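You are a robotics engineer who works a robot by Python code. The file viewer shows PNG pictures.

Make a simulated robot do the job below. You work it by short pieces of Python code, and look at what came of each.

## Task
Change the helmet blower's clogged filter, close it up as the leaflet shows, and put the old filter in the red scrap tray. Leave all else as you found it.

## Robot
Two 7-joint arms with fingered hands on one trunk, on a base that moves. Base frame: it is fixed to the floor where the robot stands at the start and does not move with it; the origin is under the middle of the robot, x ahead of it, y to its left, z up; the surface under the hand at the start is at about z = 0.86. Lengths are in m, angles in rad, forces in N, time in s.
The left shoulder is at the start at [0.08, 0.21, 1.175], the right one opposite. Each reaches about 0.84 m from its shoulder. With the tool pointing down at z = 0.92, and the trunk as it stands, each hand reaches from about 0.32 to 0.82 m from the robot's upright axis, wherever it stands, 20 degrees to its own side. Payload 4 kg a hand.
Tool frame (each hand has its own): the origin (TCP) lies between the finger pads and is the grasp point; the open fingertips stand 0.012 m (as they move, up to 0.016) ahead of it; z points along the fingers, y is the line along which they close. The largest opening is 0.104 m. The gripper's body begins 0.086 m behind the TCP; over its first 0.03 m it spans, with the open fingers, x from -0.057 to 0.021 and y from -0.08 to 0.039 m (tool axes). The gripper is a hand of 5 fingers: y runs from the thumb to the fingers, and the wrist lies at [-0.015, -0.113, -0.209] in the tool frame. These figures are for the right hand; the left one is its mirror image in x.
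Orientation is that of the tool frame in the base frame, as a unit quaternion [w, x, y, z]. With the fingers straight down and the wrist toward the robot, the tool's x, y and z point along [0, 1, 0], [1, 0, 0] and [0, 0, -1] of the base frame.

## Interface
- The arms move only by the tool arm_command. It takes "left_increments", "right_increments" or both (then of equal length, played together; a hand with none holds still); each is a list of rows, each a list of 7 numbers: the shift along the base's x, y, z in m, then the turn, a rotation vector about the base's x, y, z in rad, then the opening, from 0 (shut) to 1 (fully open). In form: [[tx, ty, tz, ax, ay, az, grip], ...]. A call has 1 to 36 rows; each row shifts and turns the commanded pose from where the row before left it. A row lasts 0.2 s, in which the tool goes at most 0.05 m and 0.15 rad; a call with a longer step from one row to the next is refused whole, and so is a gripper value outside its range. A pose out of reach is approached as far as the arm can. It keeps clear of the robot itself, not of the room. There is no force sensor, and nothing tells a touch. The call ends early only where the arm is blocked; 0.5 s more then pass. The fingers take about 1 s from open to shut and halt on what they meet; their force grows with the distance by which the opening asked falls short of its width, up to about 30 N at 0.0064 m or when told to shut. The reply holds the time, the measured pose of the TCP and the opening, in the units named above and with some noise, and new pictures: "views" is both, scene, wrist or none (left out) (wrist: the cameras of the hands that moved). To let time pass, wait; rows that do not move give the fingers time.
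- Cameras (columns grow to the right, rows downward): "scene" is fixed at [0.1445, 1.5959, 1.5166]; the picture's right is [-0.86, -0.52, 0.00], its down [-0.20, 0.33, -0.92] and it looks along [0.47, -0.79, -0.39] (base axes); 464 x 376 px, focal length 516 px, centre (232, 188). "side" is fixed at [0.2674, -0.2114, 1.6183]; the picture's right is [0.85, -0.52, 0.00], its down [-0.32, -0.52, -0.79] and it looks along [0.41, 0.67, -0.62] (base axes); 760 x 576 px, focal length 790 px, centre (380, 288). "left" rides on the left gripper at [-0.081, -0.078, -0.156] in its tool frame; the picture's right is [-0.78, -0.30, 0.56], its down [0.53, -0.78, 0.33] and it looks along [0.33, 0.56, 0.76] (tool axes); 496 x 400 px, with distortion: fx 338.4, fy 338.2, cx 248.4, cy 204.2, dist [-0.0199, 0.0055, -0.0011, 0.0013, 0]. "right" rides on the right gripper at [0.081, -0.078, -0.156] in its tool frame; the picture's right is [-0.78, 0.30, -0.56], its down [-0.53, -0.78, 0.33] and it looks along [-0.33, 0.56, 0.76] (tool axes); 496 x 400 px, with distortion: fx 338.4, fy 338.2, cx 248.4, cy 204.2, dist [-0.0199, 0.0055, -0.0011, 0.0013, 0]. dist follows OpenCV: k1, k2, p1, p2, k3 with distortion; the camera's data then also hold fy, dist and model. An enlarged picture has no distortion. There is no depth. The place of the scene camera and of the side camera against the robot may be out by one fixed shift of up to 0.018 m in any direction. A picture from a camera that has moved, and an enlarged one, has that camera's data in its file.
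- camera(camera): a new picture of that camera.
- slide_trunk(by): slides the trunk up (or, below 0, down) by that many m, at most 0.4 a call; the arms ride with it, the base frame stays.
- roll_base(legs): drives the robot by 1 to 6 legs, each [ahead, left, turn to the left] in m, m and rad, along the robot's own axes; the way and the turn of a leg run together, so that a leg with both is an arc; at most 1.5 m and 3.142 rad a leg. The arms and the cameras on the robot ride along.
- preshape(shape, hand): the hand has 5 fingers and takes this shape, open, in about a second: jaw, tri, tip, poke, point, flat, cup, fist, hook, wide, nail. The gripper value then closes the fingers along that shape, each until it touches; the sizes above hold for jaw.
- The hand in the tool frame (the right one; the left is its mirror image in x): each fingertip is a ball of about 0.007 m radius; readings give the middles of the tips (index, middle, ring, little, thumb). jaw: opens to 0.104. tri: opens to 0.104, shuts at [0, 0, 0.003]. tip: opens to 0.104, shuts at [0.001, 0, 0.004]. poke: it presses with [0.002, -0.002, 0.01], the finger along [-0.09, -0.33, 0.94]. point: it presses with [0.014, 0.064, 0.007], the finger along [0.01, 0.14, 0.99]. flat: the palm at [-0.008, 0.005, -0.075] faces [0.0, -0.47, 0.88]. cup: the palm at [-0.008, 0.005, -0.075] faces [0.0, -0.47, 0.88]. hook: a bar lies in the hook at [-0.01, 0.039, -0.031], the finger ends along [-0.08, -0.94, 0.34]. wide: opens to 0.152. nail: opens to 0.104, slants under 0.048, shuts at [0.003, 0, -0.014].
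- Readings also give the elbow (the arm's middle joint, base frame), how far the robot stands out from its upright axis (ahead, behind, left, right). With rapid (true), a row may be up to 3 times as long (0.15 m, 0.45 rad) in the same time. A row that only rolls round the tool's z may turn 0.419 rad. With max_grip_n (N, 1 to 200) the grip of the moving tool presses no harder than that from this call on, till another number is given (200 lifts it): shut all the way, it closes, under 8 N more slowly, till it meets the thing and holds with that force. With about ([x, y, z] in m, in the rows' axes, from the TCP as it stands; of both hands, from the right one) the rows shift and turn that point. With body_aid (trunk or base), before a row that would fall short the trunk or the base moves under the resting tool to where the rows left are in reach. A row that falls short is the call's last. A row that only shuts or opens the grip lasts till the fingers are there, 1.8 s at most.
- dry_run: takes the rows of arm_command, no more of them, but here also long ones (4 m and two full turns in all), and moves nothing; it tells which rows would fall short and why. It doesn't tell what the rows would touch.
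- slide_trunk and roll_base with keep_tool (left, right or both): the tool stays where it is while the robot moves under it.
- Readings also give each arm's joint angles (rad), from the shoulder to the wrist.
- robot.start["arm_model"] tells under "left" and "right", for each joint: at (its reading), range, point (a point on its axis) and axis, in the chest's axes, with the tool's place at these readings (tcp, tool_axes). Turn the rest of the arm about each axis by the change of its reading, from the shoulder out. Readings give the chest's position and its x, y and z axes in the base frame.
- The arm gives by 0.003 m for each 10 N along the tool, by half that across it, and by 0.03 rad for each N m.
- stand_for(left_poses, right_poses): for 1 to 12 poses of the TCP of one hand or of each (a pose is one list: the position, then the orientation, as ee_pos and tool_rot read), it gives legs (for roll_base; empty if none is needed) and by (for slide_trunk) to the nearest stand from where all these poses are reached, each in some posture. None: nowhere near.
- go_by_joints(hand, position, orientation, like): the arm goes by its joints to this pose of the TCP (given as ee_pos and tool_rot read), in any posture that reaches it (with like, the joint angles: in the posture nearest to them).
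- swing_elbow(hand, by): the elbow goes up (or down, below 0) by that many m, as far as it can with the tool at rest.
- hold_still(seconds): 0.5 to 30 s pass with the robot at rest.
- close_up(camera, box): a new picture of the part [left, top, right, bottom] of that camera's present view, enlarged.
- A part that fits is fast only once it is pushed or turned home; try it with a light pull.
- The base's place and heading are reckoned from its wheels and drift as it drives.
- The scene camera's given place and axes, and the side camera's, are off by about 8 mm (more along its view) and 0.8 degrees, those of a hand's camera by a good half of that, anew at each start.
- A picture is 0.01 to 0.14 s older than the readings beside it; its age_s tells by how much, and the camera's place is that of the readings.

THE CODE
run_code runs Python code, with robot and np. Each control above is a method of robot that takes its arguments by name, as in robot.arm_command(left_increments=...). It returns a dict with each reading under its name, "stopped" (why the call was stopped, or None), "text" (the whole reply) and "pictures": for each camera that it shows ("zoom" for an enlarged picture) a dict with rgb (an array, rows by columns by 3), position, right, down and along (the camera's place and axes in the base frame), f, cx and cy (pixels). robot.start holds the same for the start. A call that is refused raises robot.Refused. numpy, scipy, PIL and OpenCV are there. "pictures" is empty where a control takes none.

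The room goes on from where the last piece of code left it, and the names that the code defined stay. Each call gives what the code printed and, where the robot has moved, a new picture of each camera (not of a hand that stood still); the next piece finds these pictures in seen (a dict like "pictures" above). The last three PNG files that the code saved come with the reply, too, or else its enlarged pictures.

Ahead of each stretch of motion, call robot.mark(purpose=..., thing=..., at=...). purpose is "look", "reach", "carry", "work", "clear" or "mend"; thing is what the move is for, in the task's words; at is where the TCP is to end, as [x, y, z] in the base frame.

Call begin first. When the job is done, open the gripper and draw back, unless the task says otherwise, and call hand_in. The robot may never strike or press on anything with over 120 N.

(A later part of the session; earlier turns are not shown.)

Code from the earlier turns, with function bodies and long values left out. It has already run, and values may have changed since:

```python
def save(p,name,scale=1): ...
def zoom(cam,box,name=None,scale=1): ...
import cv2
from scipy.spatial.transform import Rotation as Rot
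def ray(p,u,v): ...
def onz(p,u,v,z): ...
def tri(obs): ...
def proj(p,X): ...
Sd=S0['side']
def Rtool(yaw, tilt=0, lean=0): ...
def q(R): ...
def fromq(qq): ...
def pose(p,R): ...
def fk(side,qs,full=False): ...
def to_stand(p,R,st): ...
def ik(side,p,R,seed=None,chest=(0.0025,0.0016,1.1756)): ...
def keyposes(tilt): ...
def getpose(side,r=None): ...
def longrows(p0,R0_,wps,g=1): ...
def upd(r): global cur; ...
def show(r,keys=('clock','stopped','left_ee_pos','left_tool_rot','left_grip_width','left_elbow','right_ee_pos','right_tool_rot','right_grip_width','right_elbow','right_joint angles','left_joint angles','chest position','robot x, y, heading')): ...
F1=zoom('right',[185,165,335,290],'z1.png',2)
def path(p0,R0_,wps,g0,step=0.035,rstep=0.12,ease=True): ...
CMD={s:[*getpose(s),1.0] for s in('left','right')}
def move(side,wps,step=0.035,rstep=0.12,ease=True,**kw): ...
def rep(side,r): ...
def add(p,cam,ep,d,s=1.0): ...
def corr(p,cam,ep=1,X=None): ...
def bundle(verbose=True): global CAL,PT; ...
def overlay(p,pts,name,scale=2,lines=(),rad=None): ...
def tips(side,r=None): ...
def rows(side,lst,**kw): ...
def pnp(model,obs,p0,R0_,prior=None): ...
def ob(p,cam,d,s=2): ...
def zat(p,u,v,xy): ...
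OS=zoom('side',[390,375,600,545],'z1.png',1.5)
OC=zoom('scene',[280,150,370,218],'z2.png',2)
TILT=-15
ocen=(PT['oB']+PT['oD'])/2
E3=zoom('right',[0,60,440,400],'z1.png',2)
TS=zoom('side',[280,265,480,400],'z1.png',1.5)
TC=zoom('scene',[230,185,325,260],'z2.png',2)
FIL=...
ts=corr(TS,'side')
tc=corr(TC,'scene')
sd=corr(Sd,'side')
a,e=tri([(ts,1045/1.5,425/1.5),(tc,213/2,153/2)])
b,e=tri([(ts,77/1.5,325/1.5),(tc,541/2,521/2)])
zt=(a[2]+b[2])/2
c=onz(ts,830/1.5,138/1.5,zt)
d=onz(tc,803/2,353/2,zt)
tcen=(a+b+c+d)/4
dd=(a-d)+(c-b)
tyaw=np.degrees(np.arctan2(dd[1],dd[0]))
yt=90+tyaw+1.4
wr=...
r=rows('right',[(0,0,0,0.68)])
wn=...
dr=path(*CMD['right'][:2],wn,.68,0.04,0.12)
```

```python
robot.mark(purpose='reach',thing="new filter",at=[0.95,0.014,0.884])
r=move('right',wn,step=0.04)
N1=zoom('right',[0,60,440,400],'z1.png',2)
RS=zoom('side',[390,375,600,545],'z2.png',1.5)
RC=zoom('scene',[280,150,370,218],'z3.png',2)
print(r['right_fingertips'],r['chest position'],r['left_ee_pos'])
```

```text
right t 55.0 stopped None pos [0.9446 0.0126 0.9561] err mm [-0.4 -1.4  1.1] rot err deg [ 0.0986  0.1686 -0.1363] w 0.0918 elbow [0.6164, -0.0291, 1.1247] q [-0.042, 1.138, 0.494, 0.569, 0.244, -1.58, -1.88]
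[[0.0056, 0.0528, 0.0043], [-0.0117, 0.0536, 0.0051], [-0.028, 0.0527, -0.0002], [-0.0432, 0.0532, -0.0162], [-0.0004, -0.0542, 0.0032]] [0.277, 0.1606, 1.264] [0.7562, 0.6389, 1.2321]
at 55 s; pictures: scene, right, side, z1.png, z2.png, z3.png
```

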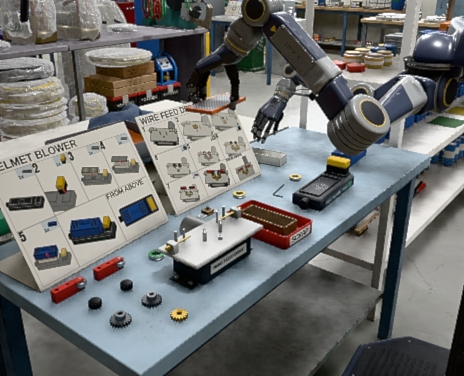

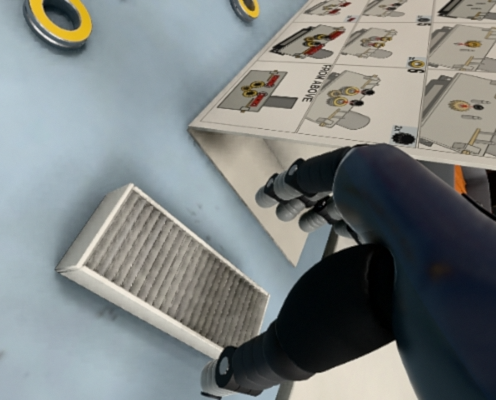

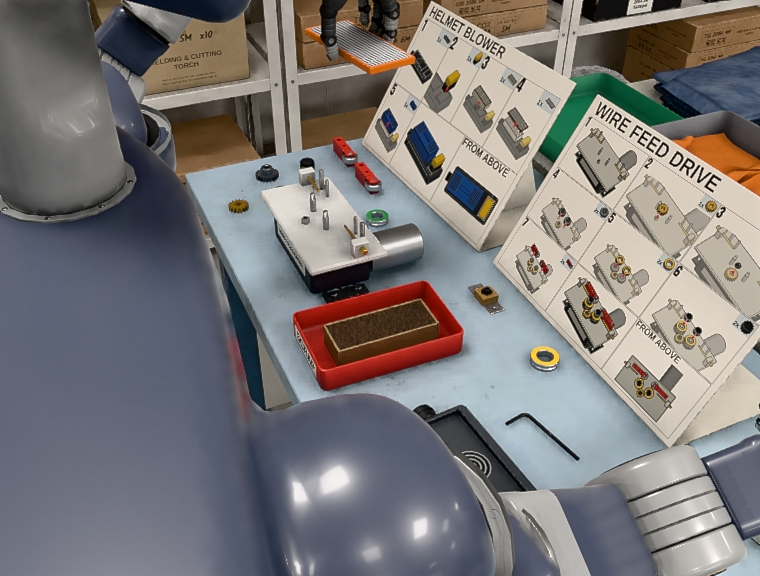

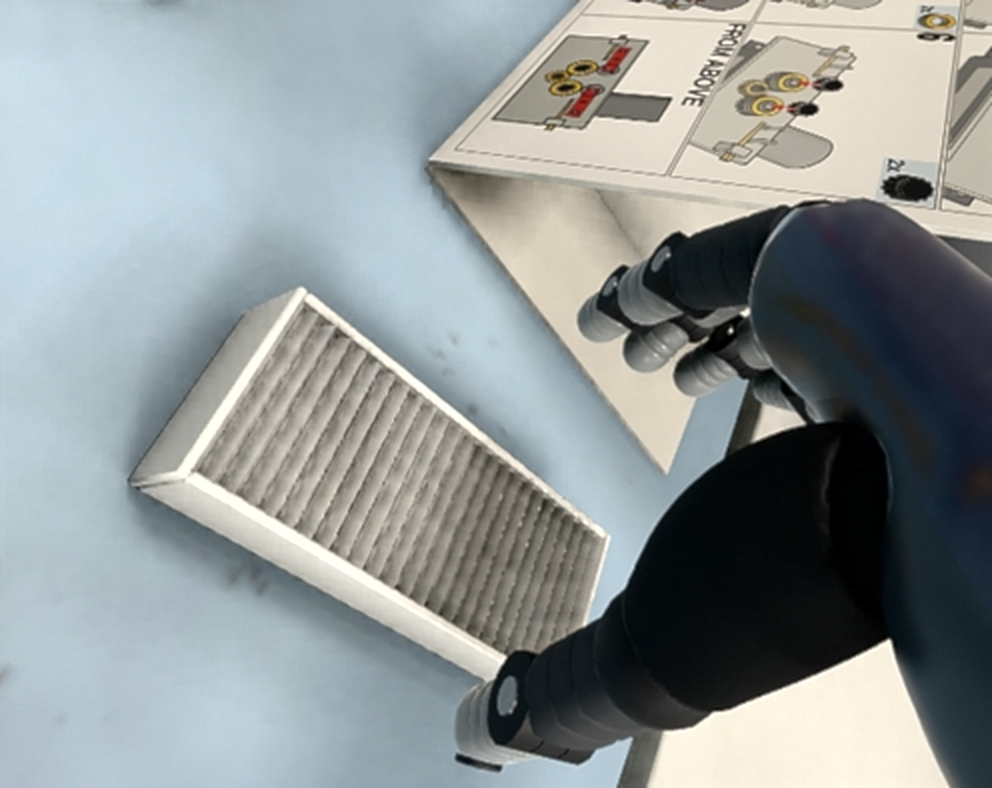

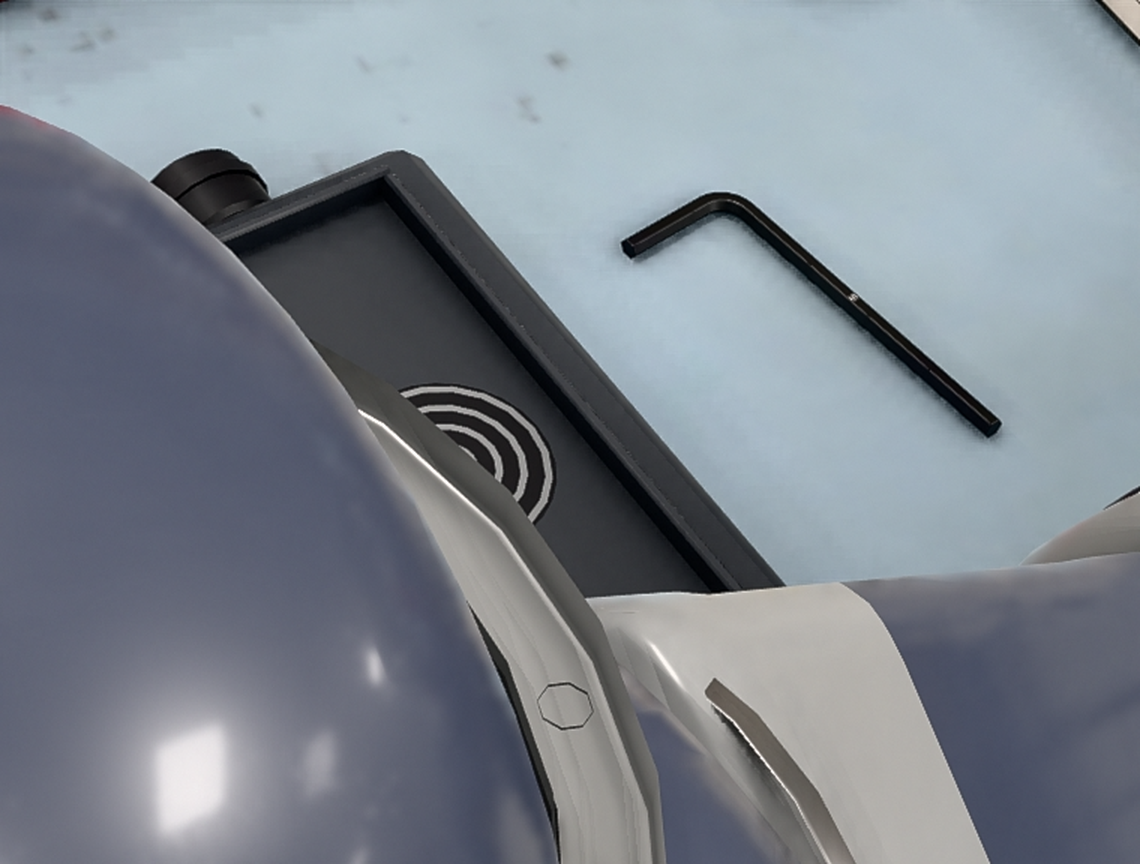

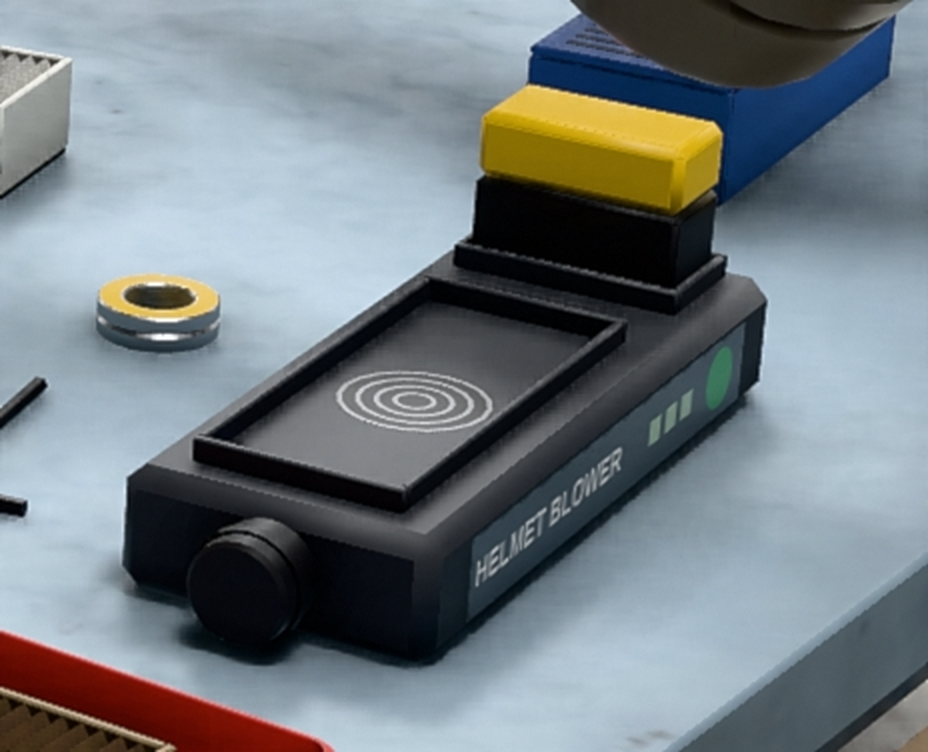

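```python
add(N1,'right',1,dict(fTL=(301,287),fTR=(175,476),fFL=(610,538),fBR=(129,484),speck=(473,409),leaf=(428,162)),2)
bundle(False)
print(CAL[:6]);
for k in('fTL','fTR','fFL','fFR','speck'):print(k,PT.get(k))
pn,Rn,e=pnp(FIL,ob(N1,'right',dict(C=(301,287),D=(175,476),B=(610,538),Db=(131,479)))+ob(F1,'right',dict(C=(306,589),D=(520,716),B=(483,71))),np.array([.953,.014,.896]),Rot.from_euler('z',92,degrees=True),prior=np.r_[1,1,1,.004,.004,1])
print(pn,Rn.as_euler('xyz',degrees=True),e)
ncen=(PT['fTR']+PT['fFL'])/2;d=PT['fFL']-PT['fTL'];nyaw=90+np.degrees(np.arctan2(d[1],d[0]));print(ncen,nyaw)
tgt=np.array([ncen[0]-0.002,ncen[1],ncen[2]-0.0115])
err=getpose('right')[0]-CMD['right'][0]
dr=path(*CMD['right'][:2],[(tgt-err,Rtool(nyaw+0.8,TILT),0.82)],.88,0.025);print(robot.dry_run(right_increments=dr)['text'])
```

```text
[-0.0024 -0.0016  0.003   0.0058 -0.0011  0.0038]
fTL [0.8808 0.0406 0.8962]
fTR [ 0.8819 -0.0189  0.896 ]
fFL [1.0288 0.0448 0.8962]
fFR None
speck [0.971  0.0688 0.8611]
[0.9553 0.0133 0.8959] [-0.0699 -0.1451 91.7146] 2.8643239287317783
[0.9553 0.0129 0.8961] 91.6133269558806
every row is in reach
right fingertips at the last pose, as now bent (base frame): [[0.945, 0.065, 0.879], [0.962, 0.066, 0.884], [0.977, 0.067, 0.892], [0.987, 0.067, 0.912], [0.955, -0.041, 0.882]]
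at 55 s; pictures: scene, side
```

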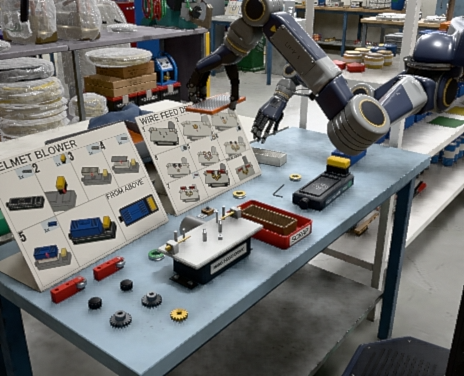

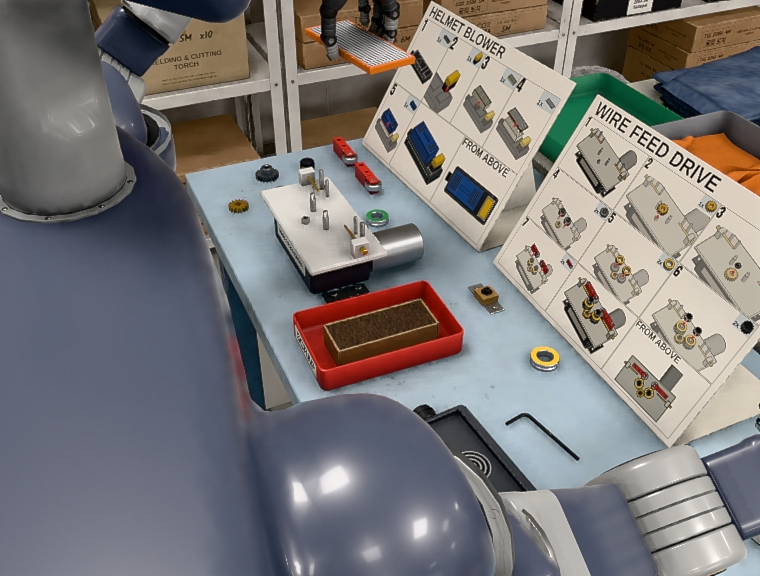

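```python
r=move('right',[(tgt-err,Rtool(nyaw+0.8,TILT),0.82)],step=0.025)
N2=zoom('right',[0,60,440,400],'z1.png',2)
print(tgt,tips('right'),r['chest position'])
```

```text
right t 56.9 stopped None pos [0.9514 0.0124 0.8847] err mm [-2.3293 -1.9457  1.1738] rot err deg [ 0.0531  0.168  -0.2087] w 0.0838 elbow [0.6176, -0.052, 1.1248] q [0.03, 1.155, 0.487, 0.267, 0.255, -1.347, -2.002]
[0.9533 0.0129 0.8846] [[ 0.9452  0.0619  0.8788]
 [ 0.9612  0.0618  0.884 ]
 [ 0.9758  0.0645  0.8921]
 [ 0.9856  0.0628  0.9104]
 [ 0.9546 -0.0371  0.882 ]] [0.2772, 0.1603, 1.264]
at 57 s; pictures: scene, right, side, z1.png
```

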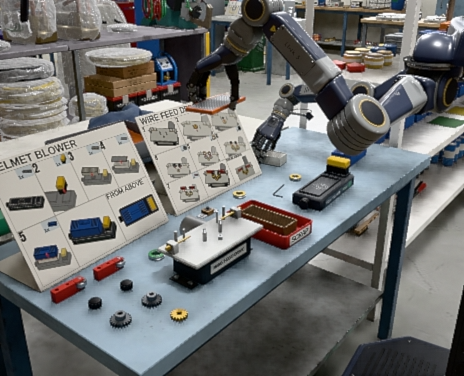

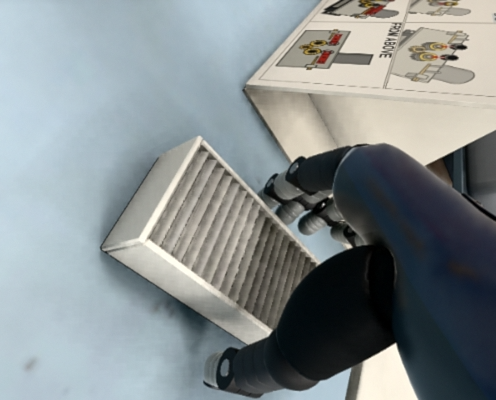

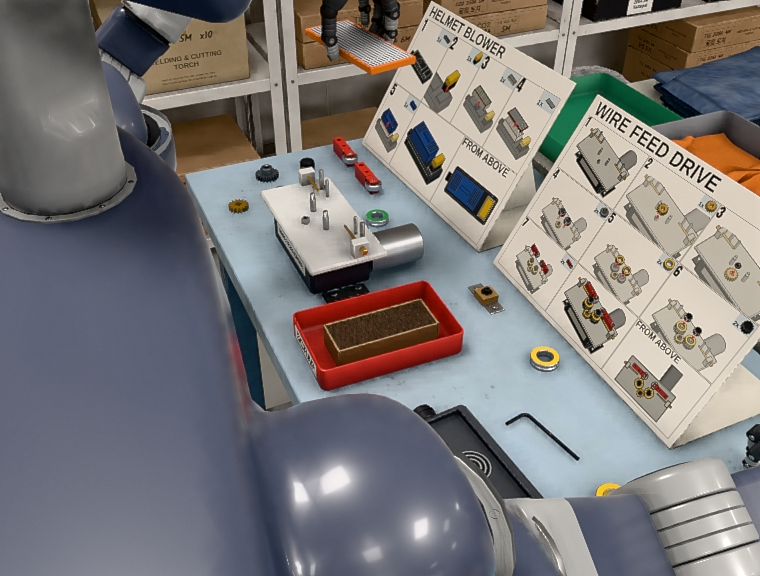

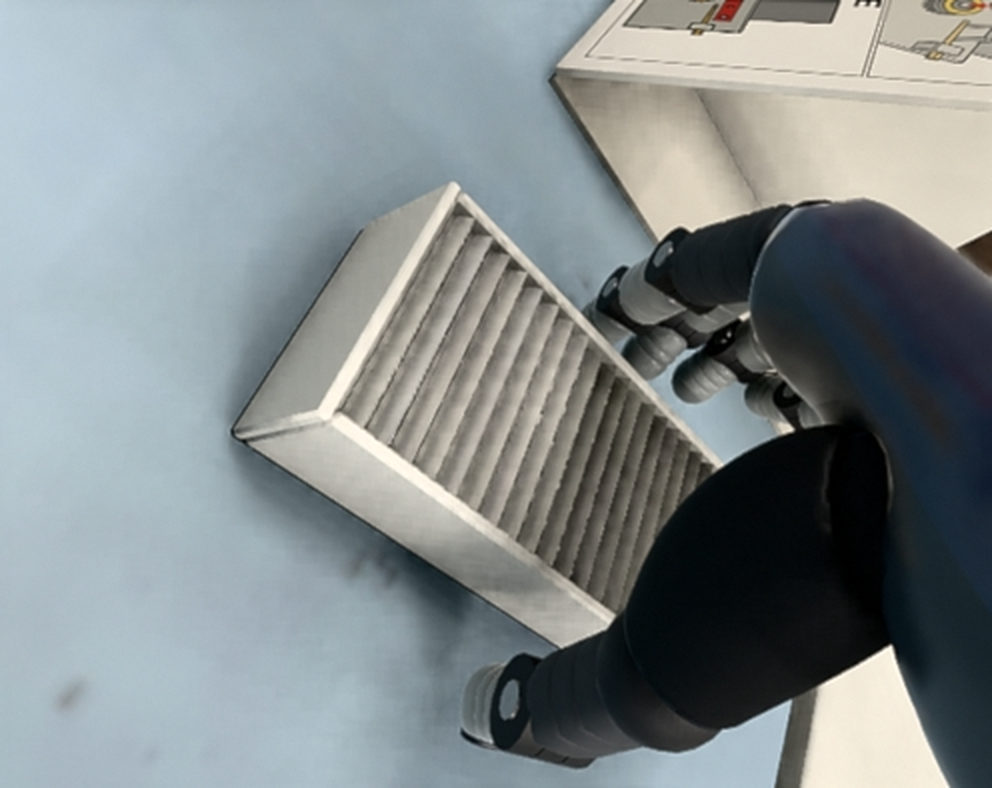

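```python
r=rows('right',[(0.0005,0.0005,0,0.70),(0,0,0,0.42)],max_grip_n=24)
print(r['right_fingertips'])
N3=zoom('right',[0,60,440,400],'z1.png',2)
p=CMD['right'][0].copy();Rr=CMD['right'][1]
wc=[([p[0]-0.004,p[1],0.92],Rr,.42),([0.90,0.015,0.975],Rtool(90,TILT),.42),([0.80,0.06,1.015],Rtool(62,TILT),.42),([0.69,0.18,1.02],Rtool(14,TILT),.42),([0.658,0.224,0.995],Rtool(-2.3,TILT),.42),([0.6565,0.2255,0.955],Rtool(-2.3,TILT),.42)]
dr=path(*CMD['right'][:2],wc,.42,0.035,0.12);t=robot.dry_run(right_increments=dr)['text'];print(len(dr),t)
assert t.startswith('every row') and 0.045<r['right_grip_width']<0.062
robot.mark(purpose='carry',thing="new filter",at=[0.655,0.224,0.925])
r=move('right',wc,step=0.035)
print(r['right_fingertips'])
N4=zoom('right',[0,60,440,400],'z1.png',2)
NS=zoom('side',[390,355,600,525],'z2.png',1.5)
NC=zoom('scene',[280,150,370,218],'z3.png',2)
```

```text
right t 58.6 stopped None pos [0.9531 0.0131 0.8853] err mm [-1.1293 -1.7457  1.7738] rot err deg [-0.0581  0.0519 -0.2239] w 0.0515 elbow [0.6208, -0.0484, 1.1299] q [0.031, 1.162, 0.485, 0.255, 0.255, -1.342, -2.002]
[[0.0064, 0.0361, 0.004], [-0.0103, 0.0356, 0.004], [-0.0277, 0.0365, 0.0], [-0.0417, 0.032, -0.0118], [0.0009, -0.0325, 0.0033]]
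20 every row is in reach
right fingertips at the last pose, as now bent (base frame): [[0.691, 0.227, 0.951], [0.69, 0.209, 0.955], [0.69, 0.195, 0.963], [0.685, 0.185, 0.979], [0.622, 0.225, 0.953]]
right t 63.8 stopped None pos [0.6542 0.2217 0.9553] err mm [-2.3 -3.8  0.3] rot err deg [0.1296 0.1453 0.3188] w 0.0499 elbow [0.3772, 0.0787, 0.9967] q [-1.316, 0.51, 0.379, 1.637, -0.871, -1.787, 0.567]
[[0.0071, 0.0359, 0.0044], [-0.0103, 0.0356, 0.004], [-0.027, 0.0355, 0.0006], [-0.0416, 0.0313, -0.0118], [-0.0001, -0.0325, 0.0027]]
at 64 s; pictures: scene, right, side, z1.png, z2.png, z3.png
```

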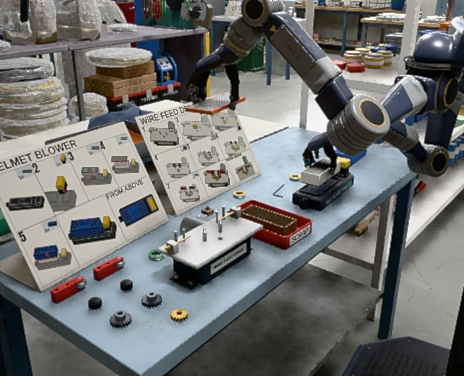

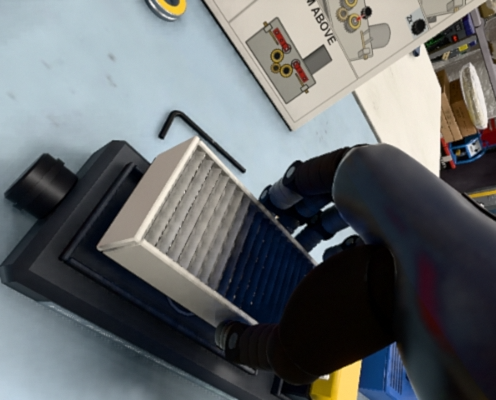

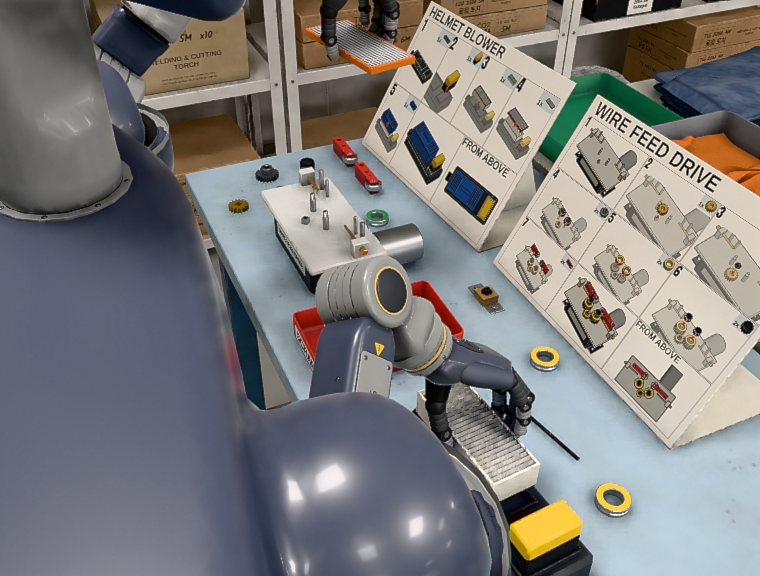

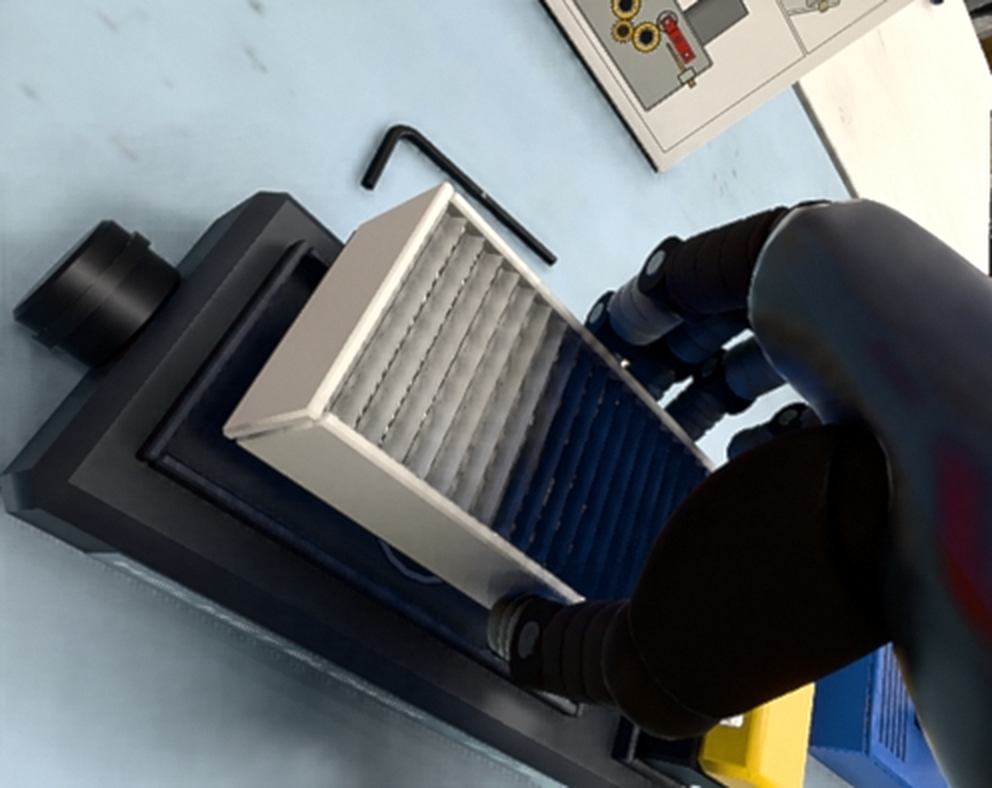

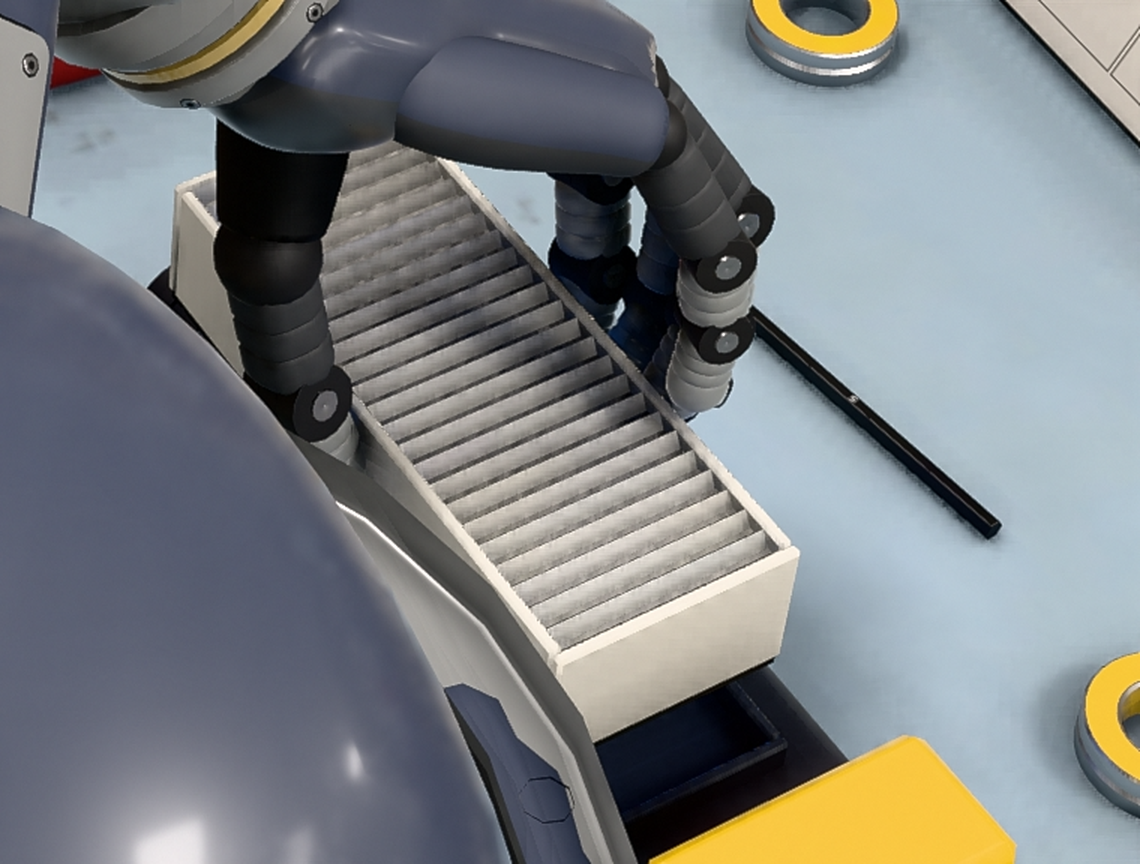

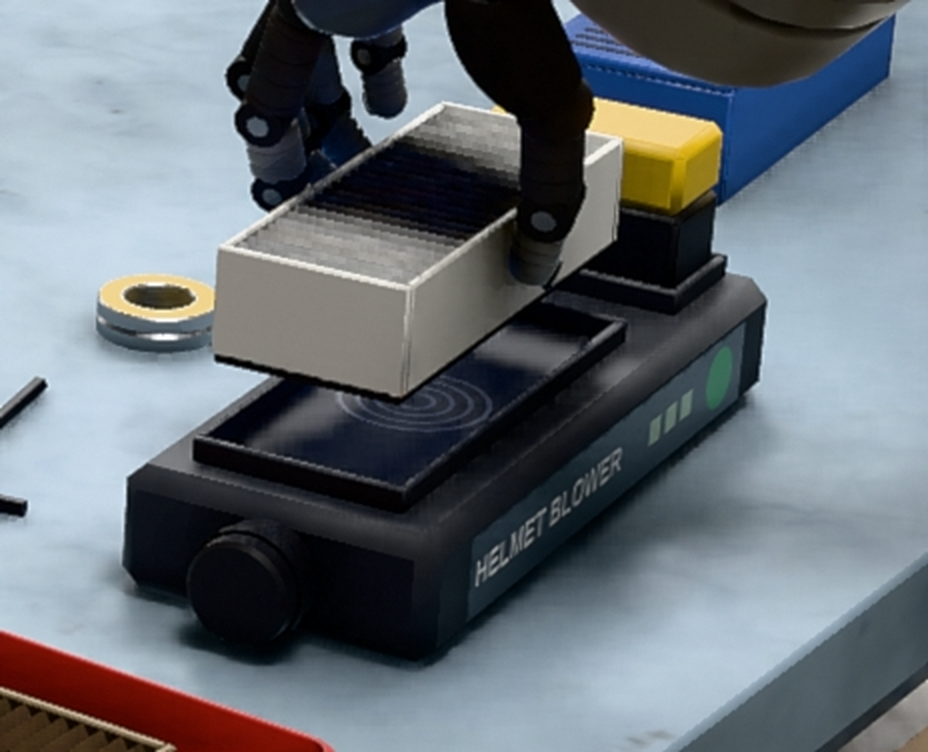

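```python
def eul(R): return R.as_euler('xyz',degrees=True)
R3=Rot.from_euler('z',-3,degrees=True)
po,Ro,e=pnp(FIL,ob(OS,'side',dict(C=(387,97),D=(168,187),B=(780,549)),1.5)+ob(OC,'scene',dict(B=(439,197),A=(619,235),D=(407,391),C=(218,346))),ocen,R3);print('old',po,eul(Ro),e)
pn,Rn,e=pnp(FIL,ob(NS,'side',dict(D=(175,188),A=(560,667),B=(800,553)),1.5)+ob(NC,'scene',dict(B=(443,102),A=(623,140),D=(410,289),C=(218,248))),ocen,R3);print('new',pn,eul(Rn),e)
# how far the body moved: track patches between pictures of the same box
def shift(pa,pb,u,v,s,h=14):
    a=cv2.cvtColor(np.asarray(pa['rgb']).astype('uint8'),cv2.COLOR_RGB2GRAY);b=cv2.cvtColor(np.asarray(pb['rgb']).astype('uint8'),cv2.COLOR_RGB2GRAY)
    a=cv2.resize(a,None,fx=4,fy=4,interpolation=cv2.INTER_CUBIC);b=cv2.resize(b,None,fx=4,fy=4,interpolation=cv2.INTER_CUBIC)
    u=int(u/s*4);v=int(v/s*4);h*=4;m=40
    res=cv2.matchTemplate(b[max(v-h-m,0):v+h+m,max(u-h-m,0):u+h+m],a[v-h:v+h,u-h:u+h],cv2.TM_CCOEFF_NORMED)
    _,mx,_,loc=cv2.minMaxLoc(res);return (loc[0]-m)/4,(loc[1]-m)/4,round(mx,2)
for nm,(u,v) in dict(H=(495,560),R=(612,465),btn=(720,372),bat=(700,135),lcorner=(140,478),hose=(200,570),ring=(159,295)).items(): print('scene',nm,shift(OC,RC,u,v,2),shift(RC,NC,u,v,2))
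for nm,(u,v) in dict(bat=(905,650),bat2=(1005,745),hose=(200,160),dot=(853,296)).items(): print('side',nm,shift(OS,RS,u,v,1.5,10))
print('mm/px scene',1.56/OC['f']*1000)
p3,R3_,e=pnp(FIL,ob(E3,'right',dict(C=(445,197),D=(315,438),A=(748,735))),ocen,R3,prior=np.r_[1,1,.0005,.004,.004,1]);print('old in hand cam',p3,eul(R3_),e)
p4,R4_,e=pnp(FIL,ob(N4,'right',dict(C=(447,182),D=(312,417),A=(743,726),Db=(222,433))),pn,R3,prior=np.r_[1,1,.002,.02,.02,1]);print('new in hand cam',p4,eul(R4_),e)
```

```text
old [0.655  0.2201 0.9362] [ 0.127  -0.2572 -2.7311] 0.8297899200312884
new [0.6558 0.2209 0.9667] [ 0.2672 -0.0316 -2.878 ] 1.0389910498874997
scene H (-1.25, -0.25, 0.98) (0.0, 0.0, 0.99)
scene R (-0.75, 0.0, 0.99) (0.0, 0.0, 0.97)
scene btn (-0.25, -0.25, 0.99) (0.0, 0.0, 1.0)
scene bat (0.0, 0.25, 0.98) (-0.25, -0.25, 0.98)
scene lcorner (-1.0, -0.5, 1.0) (0.0, 0.0, 1.0)
scene hose (-1.25, -0.5, 0.95) (0.0, 0.0, 0.98)
scene ring (0.0, 0.0, 0.99) (0.0, 0.0, 0.99)
side bat (9.75, 10.0, 0.07)
side bat2 (-10.0, 7.0, -0.09)
side hose (2.75, -1.0, 0.88)
side dot (0.0, 0.0, 1.0)
mm/px scene 0.5858054825384904
old in hand cam [0.6543 0.2208 0.9364] [-0.0386  0.1283 -3.1359] 1.70463177684735
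new in hand cam [0.6566 0.2203 0.9682] [-0.0816  0.013  -2.6673] 1.1199594900272416
at 64 s; pictures: none, as the robot has not moved
```

```python
p=CMD['right'][0].copy()
r=move('right',[(p+[-0.0006,-0.0004,-0.0185],Rtool(-2.45,TILT),.42)],step=0.008,ease=False)
N5=zoom('right',[20,100,340,400],'z1.png',2)
NS2=zoom('side',[390,375,600,545],'z2.png',1.5)
NC2=zoom('scene',[280,150,370,218],'z3.png',2)
```

```text
right t 64.7 stopped None pos [0.6542 0.2227 0.9377] err mm [-1.7 -2.4  1.2] rot err deg [ 0.4425 -0.2677 -0.1324] w 0.0499 elbow [0.378, 0.0665, 0.9894] q [-1.325, 0.471, 0.382, 1.614, -0.855, -1.751, 0.625]
at 65 s; pictures: scene, right, side, z1.png, z2.png, z3.png
```

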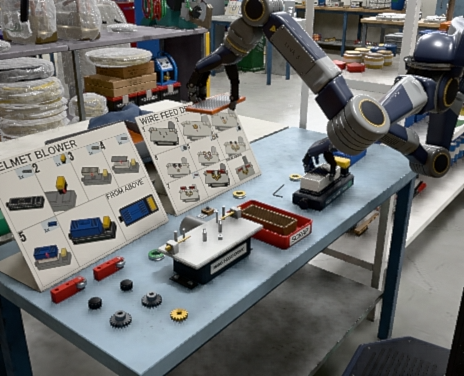

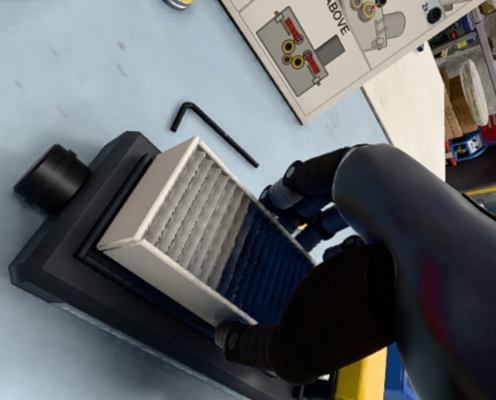

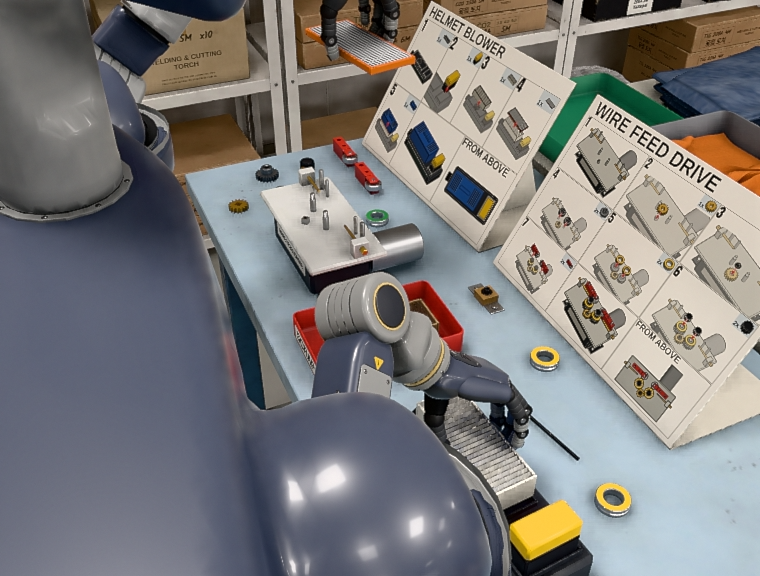

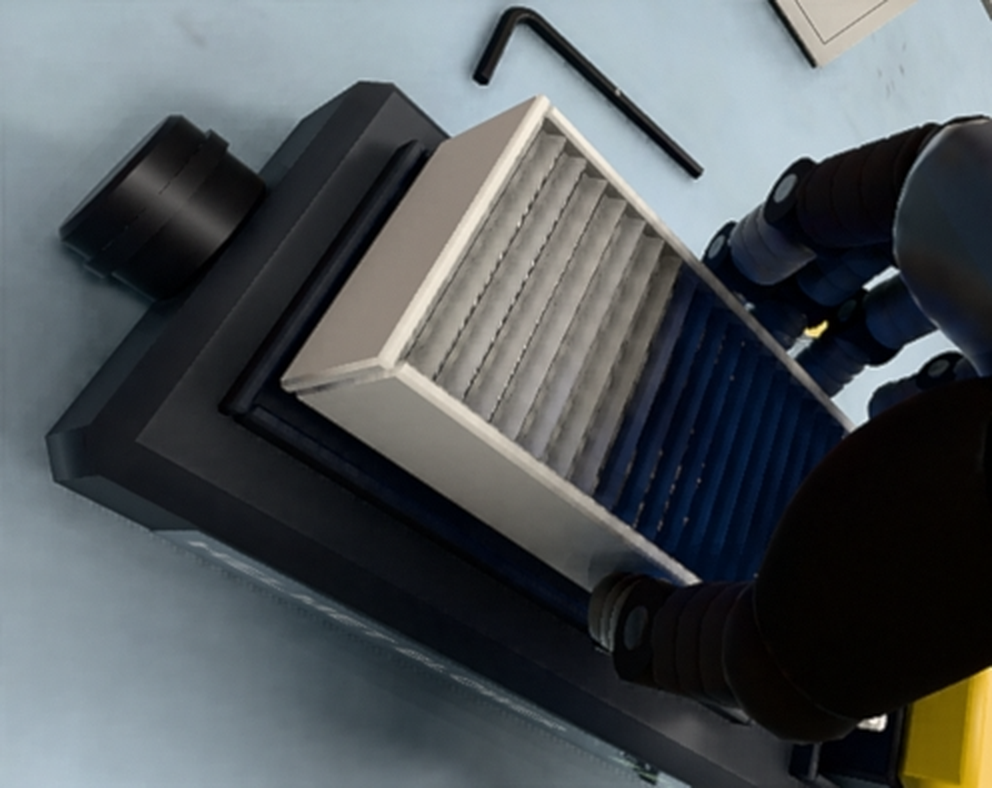

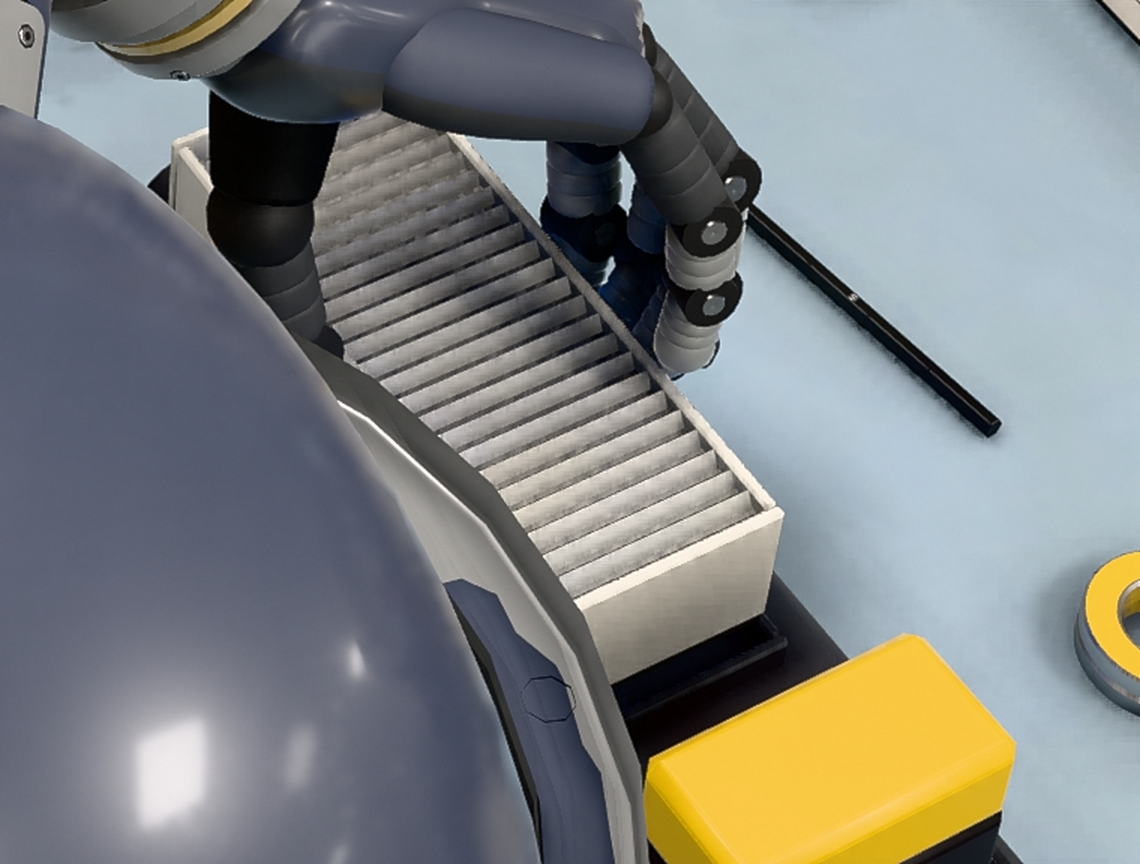

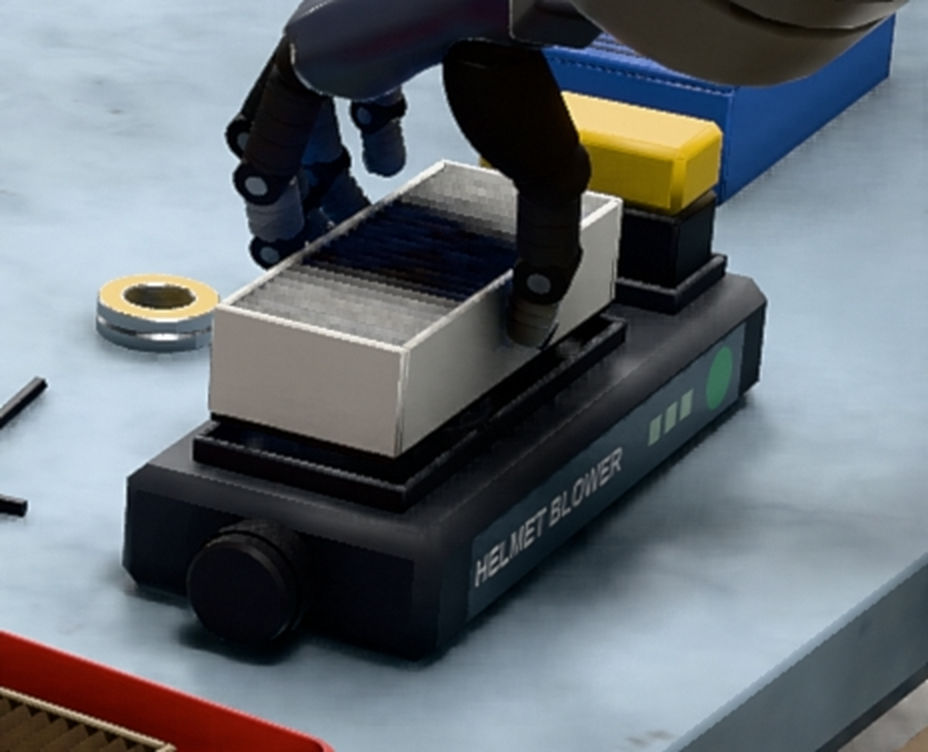

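```python
pn,Rn,e=pnp(FIL,ob(NS2,'side',dict(D=(172,142),B=(784,511)),1.5)+ob(NC2,'scene',dict(B=(443,160),A=(622,199),D=(403,350),C=(214,306))),ocen,R3,prior=np.r_[1,1,1,.01,.01,1]);print('new',pn,eul(Rn),e)
# seat from the rim's outer top corners
RIM={k:np.array(v) for k,v in dict(A=[-.033,-.0775,0],B=[.033,-.0775,0],C=[.033,.0775,0],D=[-.033,.0775,0]).items()}
ps,Rs,e=pnp(RIM,ob(RC,'scene',dict(A=(626,321),D=(405,490),C=(193,437),B=(428,274)))+ob(NS2,'side',dict(B=(787,640)),1.5)+ob(RS,'side',dict(C=(386,163)),1.5),ocen-[0,0,.029],R3,prior=np.r_[1,1,1,.001,.001,1]);print('seat',ps,eul(Rs),e)
im=np.asarray(N5['rgb']).astype(float);N5b=dict(N5);N5b['rgb']=np.clip(255*(im/255)**0.5,0,255)
def boxlines(p,R,hx,hy,z): 
    c=[p+R.apply([sx*hx,sy*hy,0])+[0,0,z-p[2]] for sx,sy in((-1,-1),(1,-1),(1,1),(-1,1))];return [(c[i],c[(i+1)%4]) for i in range(4)]
overlay(corr(N5b,'right'),[],'z1.png',lines=boxlines(ps,Rs,.033,.0775,ps[2])+boxlines(pn,Rn,.0295,.074,pn[2]))
```

```text
new [0.6555 0.2211 0.9485] [ 0.2069  0.0099 -3.4706] 1.0589213614773598
seat [0.6555 0.2201 0.9082] [ 0.015  -0.0086 -3.1096] 1.382535265210791
at 65 s; pictures: z1.png
```

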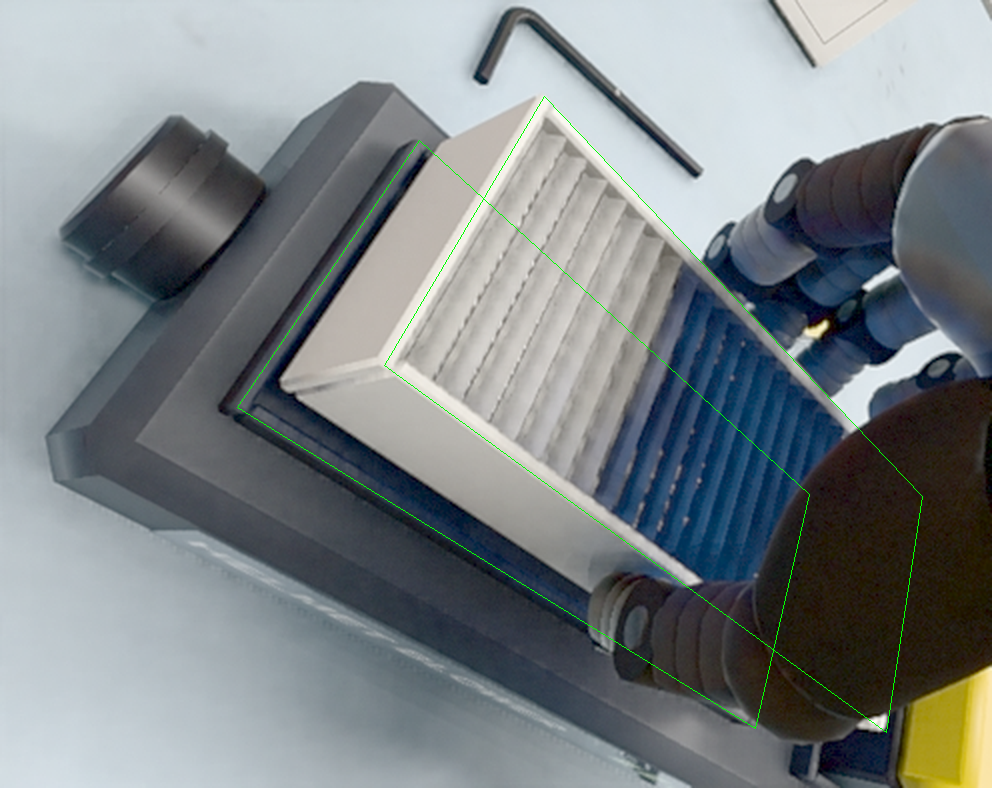

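```python
p=CMD['right'][0].copy()
rr=[[0,-0.001,-0.002,0,0,float(np.radians(0.35)),.42],[0,0,-0.003,0,0,0,.42],[0,0,-0.003,0,0,0,.42],[0,0,-0.0025,0,0,0,.42],[0,0,-0.002,0,0,0,.42]]
r=upd(robot.arm_command(right_increments=rr));CMD['right']=[p+[0,-0.001,-0.0125],Rtool(-2.1,TILT),.42];rep('right',r)
N6=zoom('right',[20,100,340,400],'z1.png',2)
NS3=zoom('side',[390,375,600,545],'z2.png',1.5)
NC3=zoom('scene',[280,150,370,218],'z3.png',2)
```

```text
right t 66.0 stopped None pos [0.653  0.2217 0.9252] err mm [-2.9 -2.4  1.2] rot err deg [ 0.1235 -0.1758  0.1611] w 0.0498 elbow [0.3741, 0.061, 0.9885] q [-1.325, 0.445, 0.384, 1.604, -0.838, -1.723, 0.641]
at 66 s; pictures: scene, right, side, z1.png, z2.png, z3.png
```

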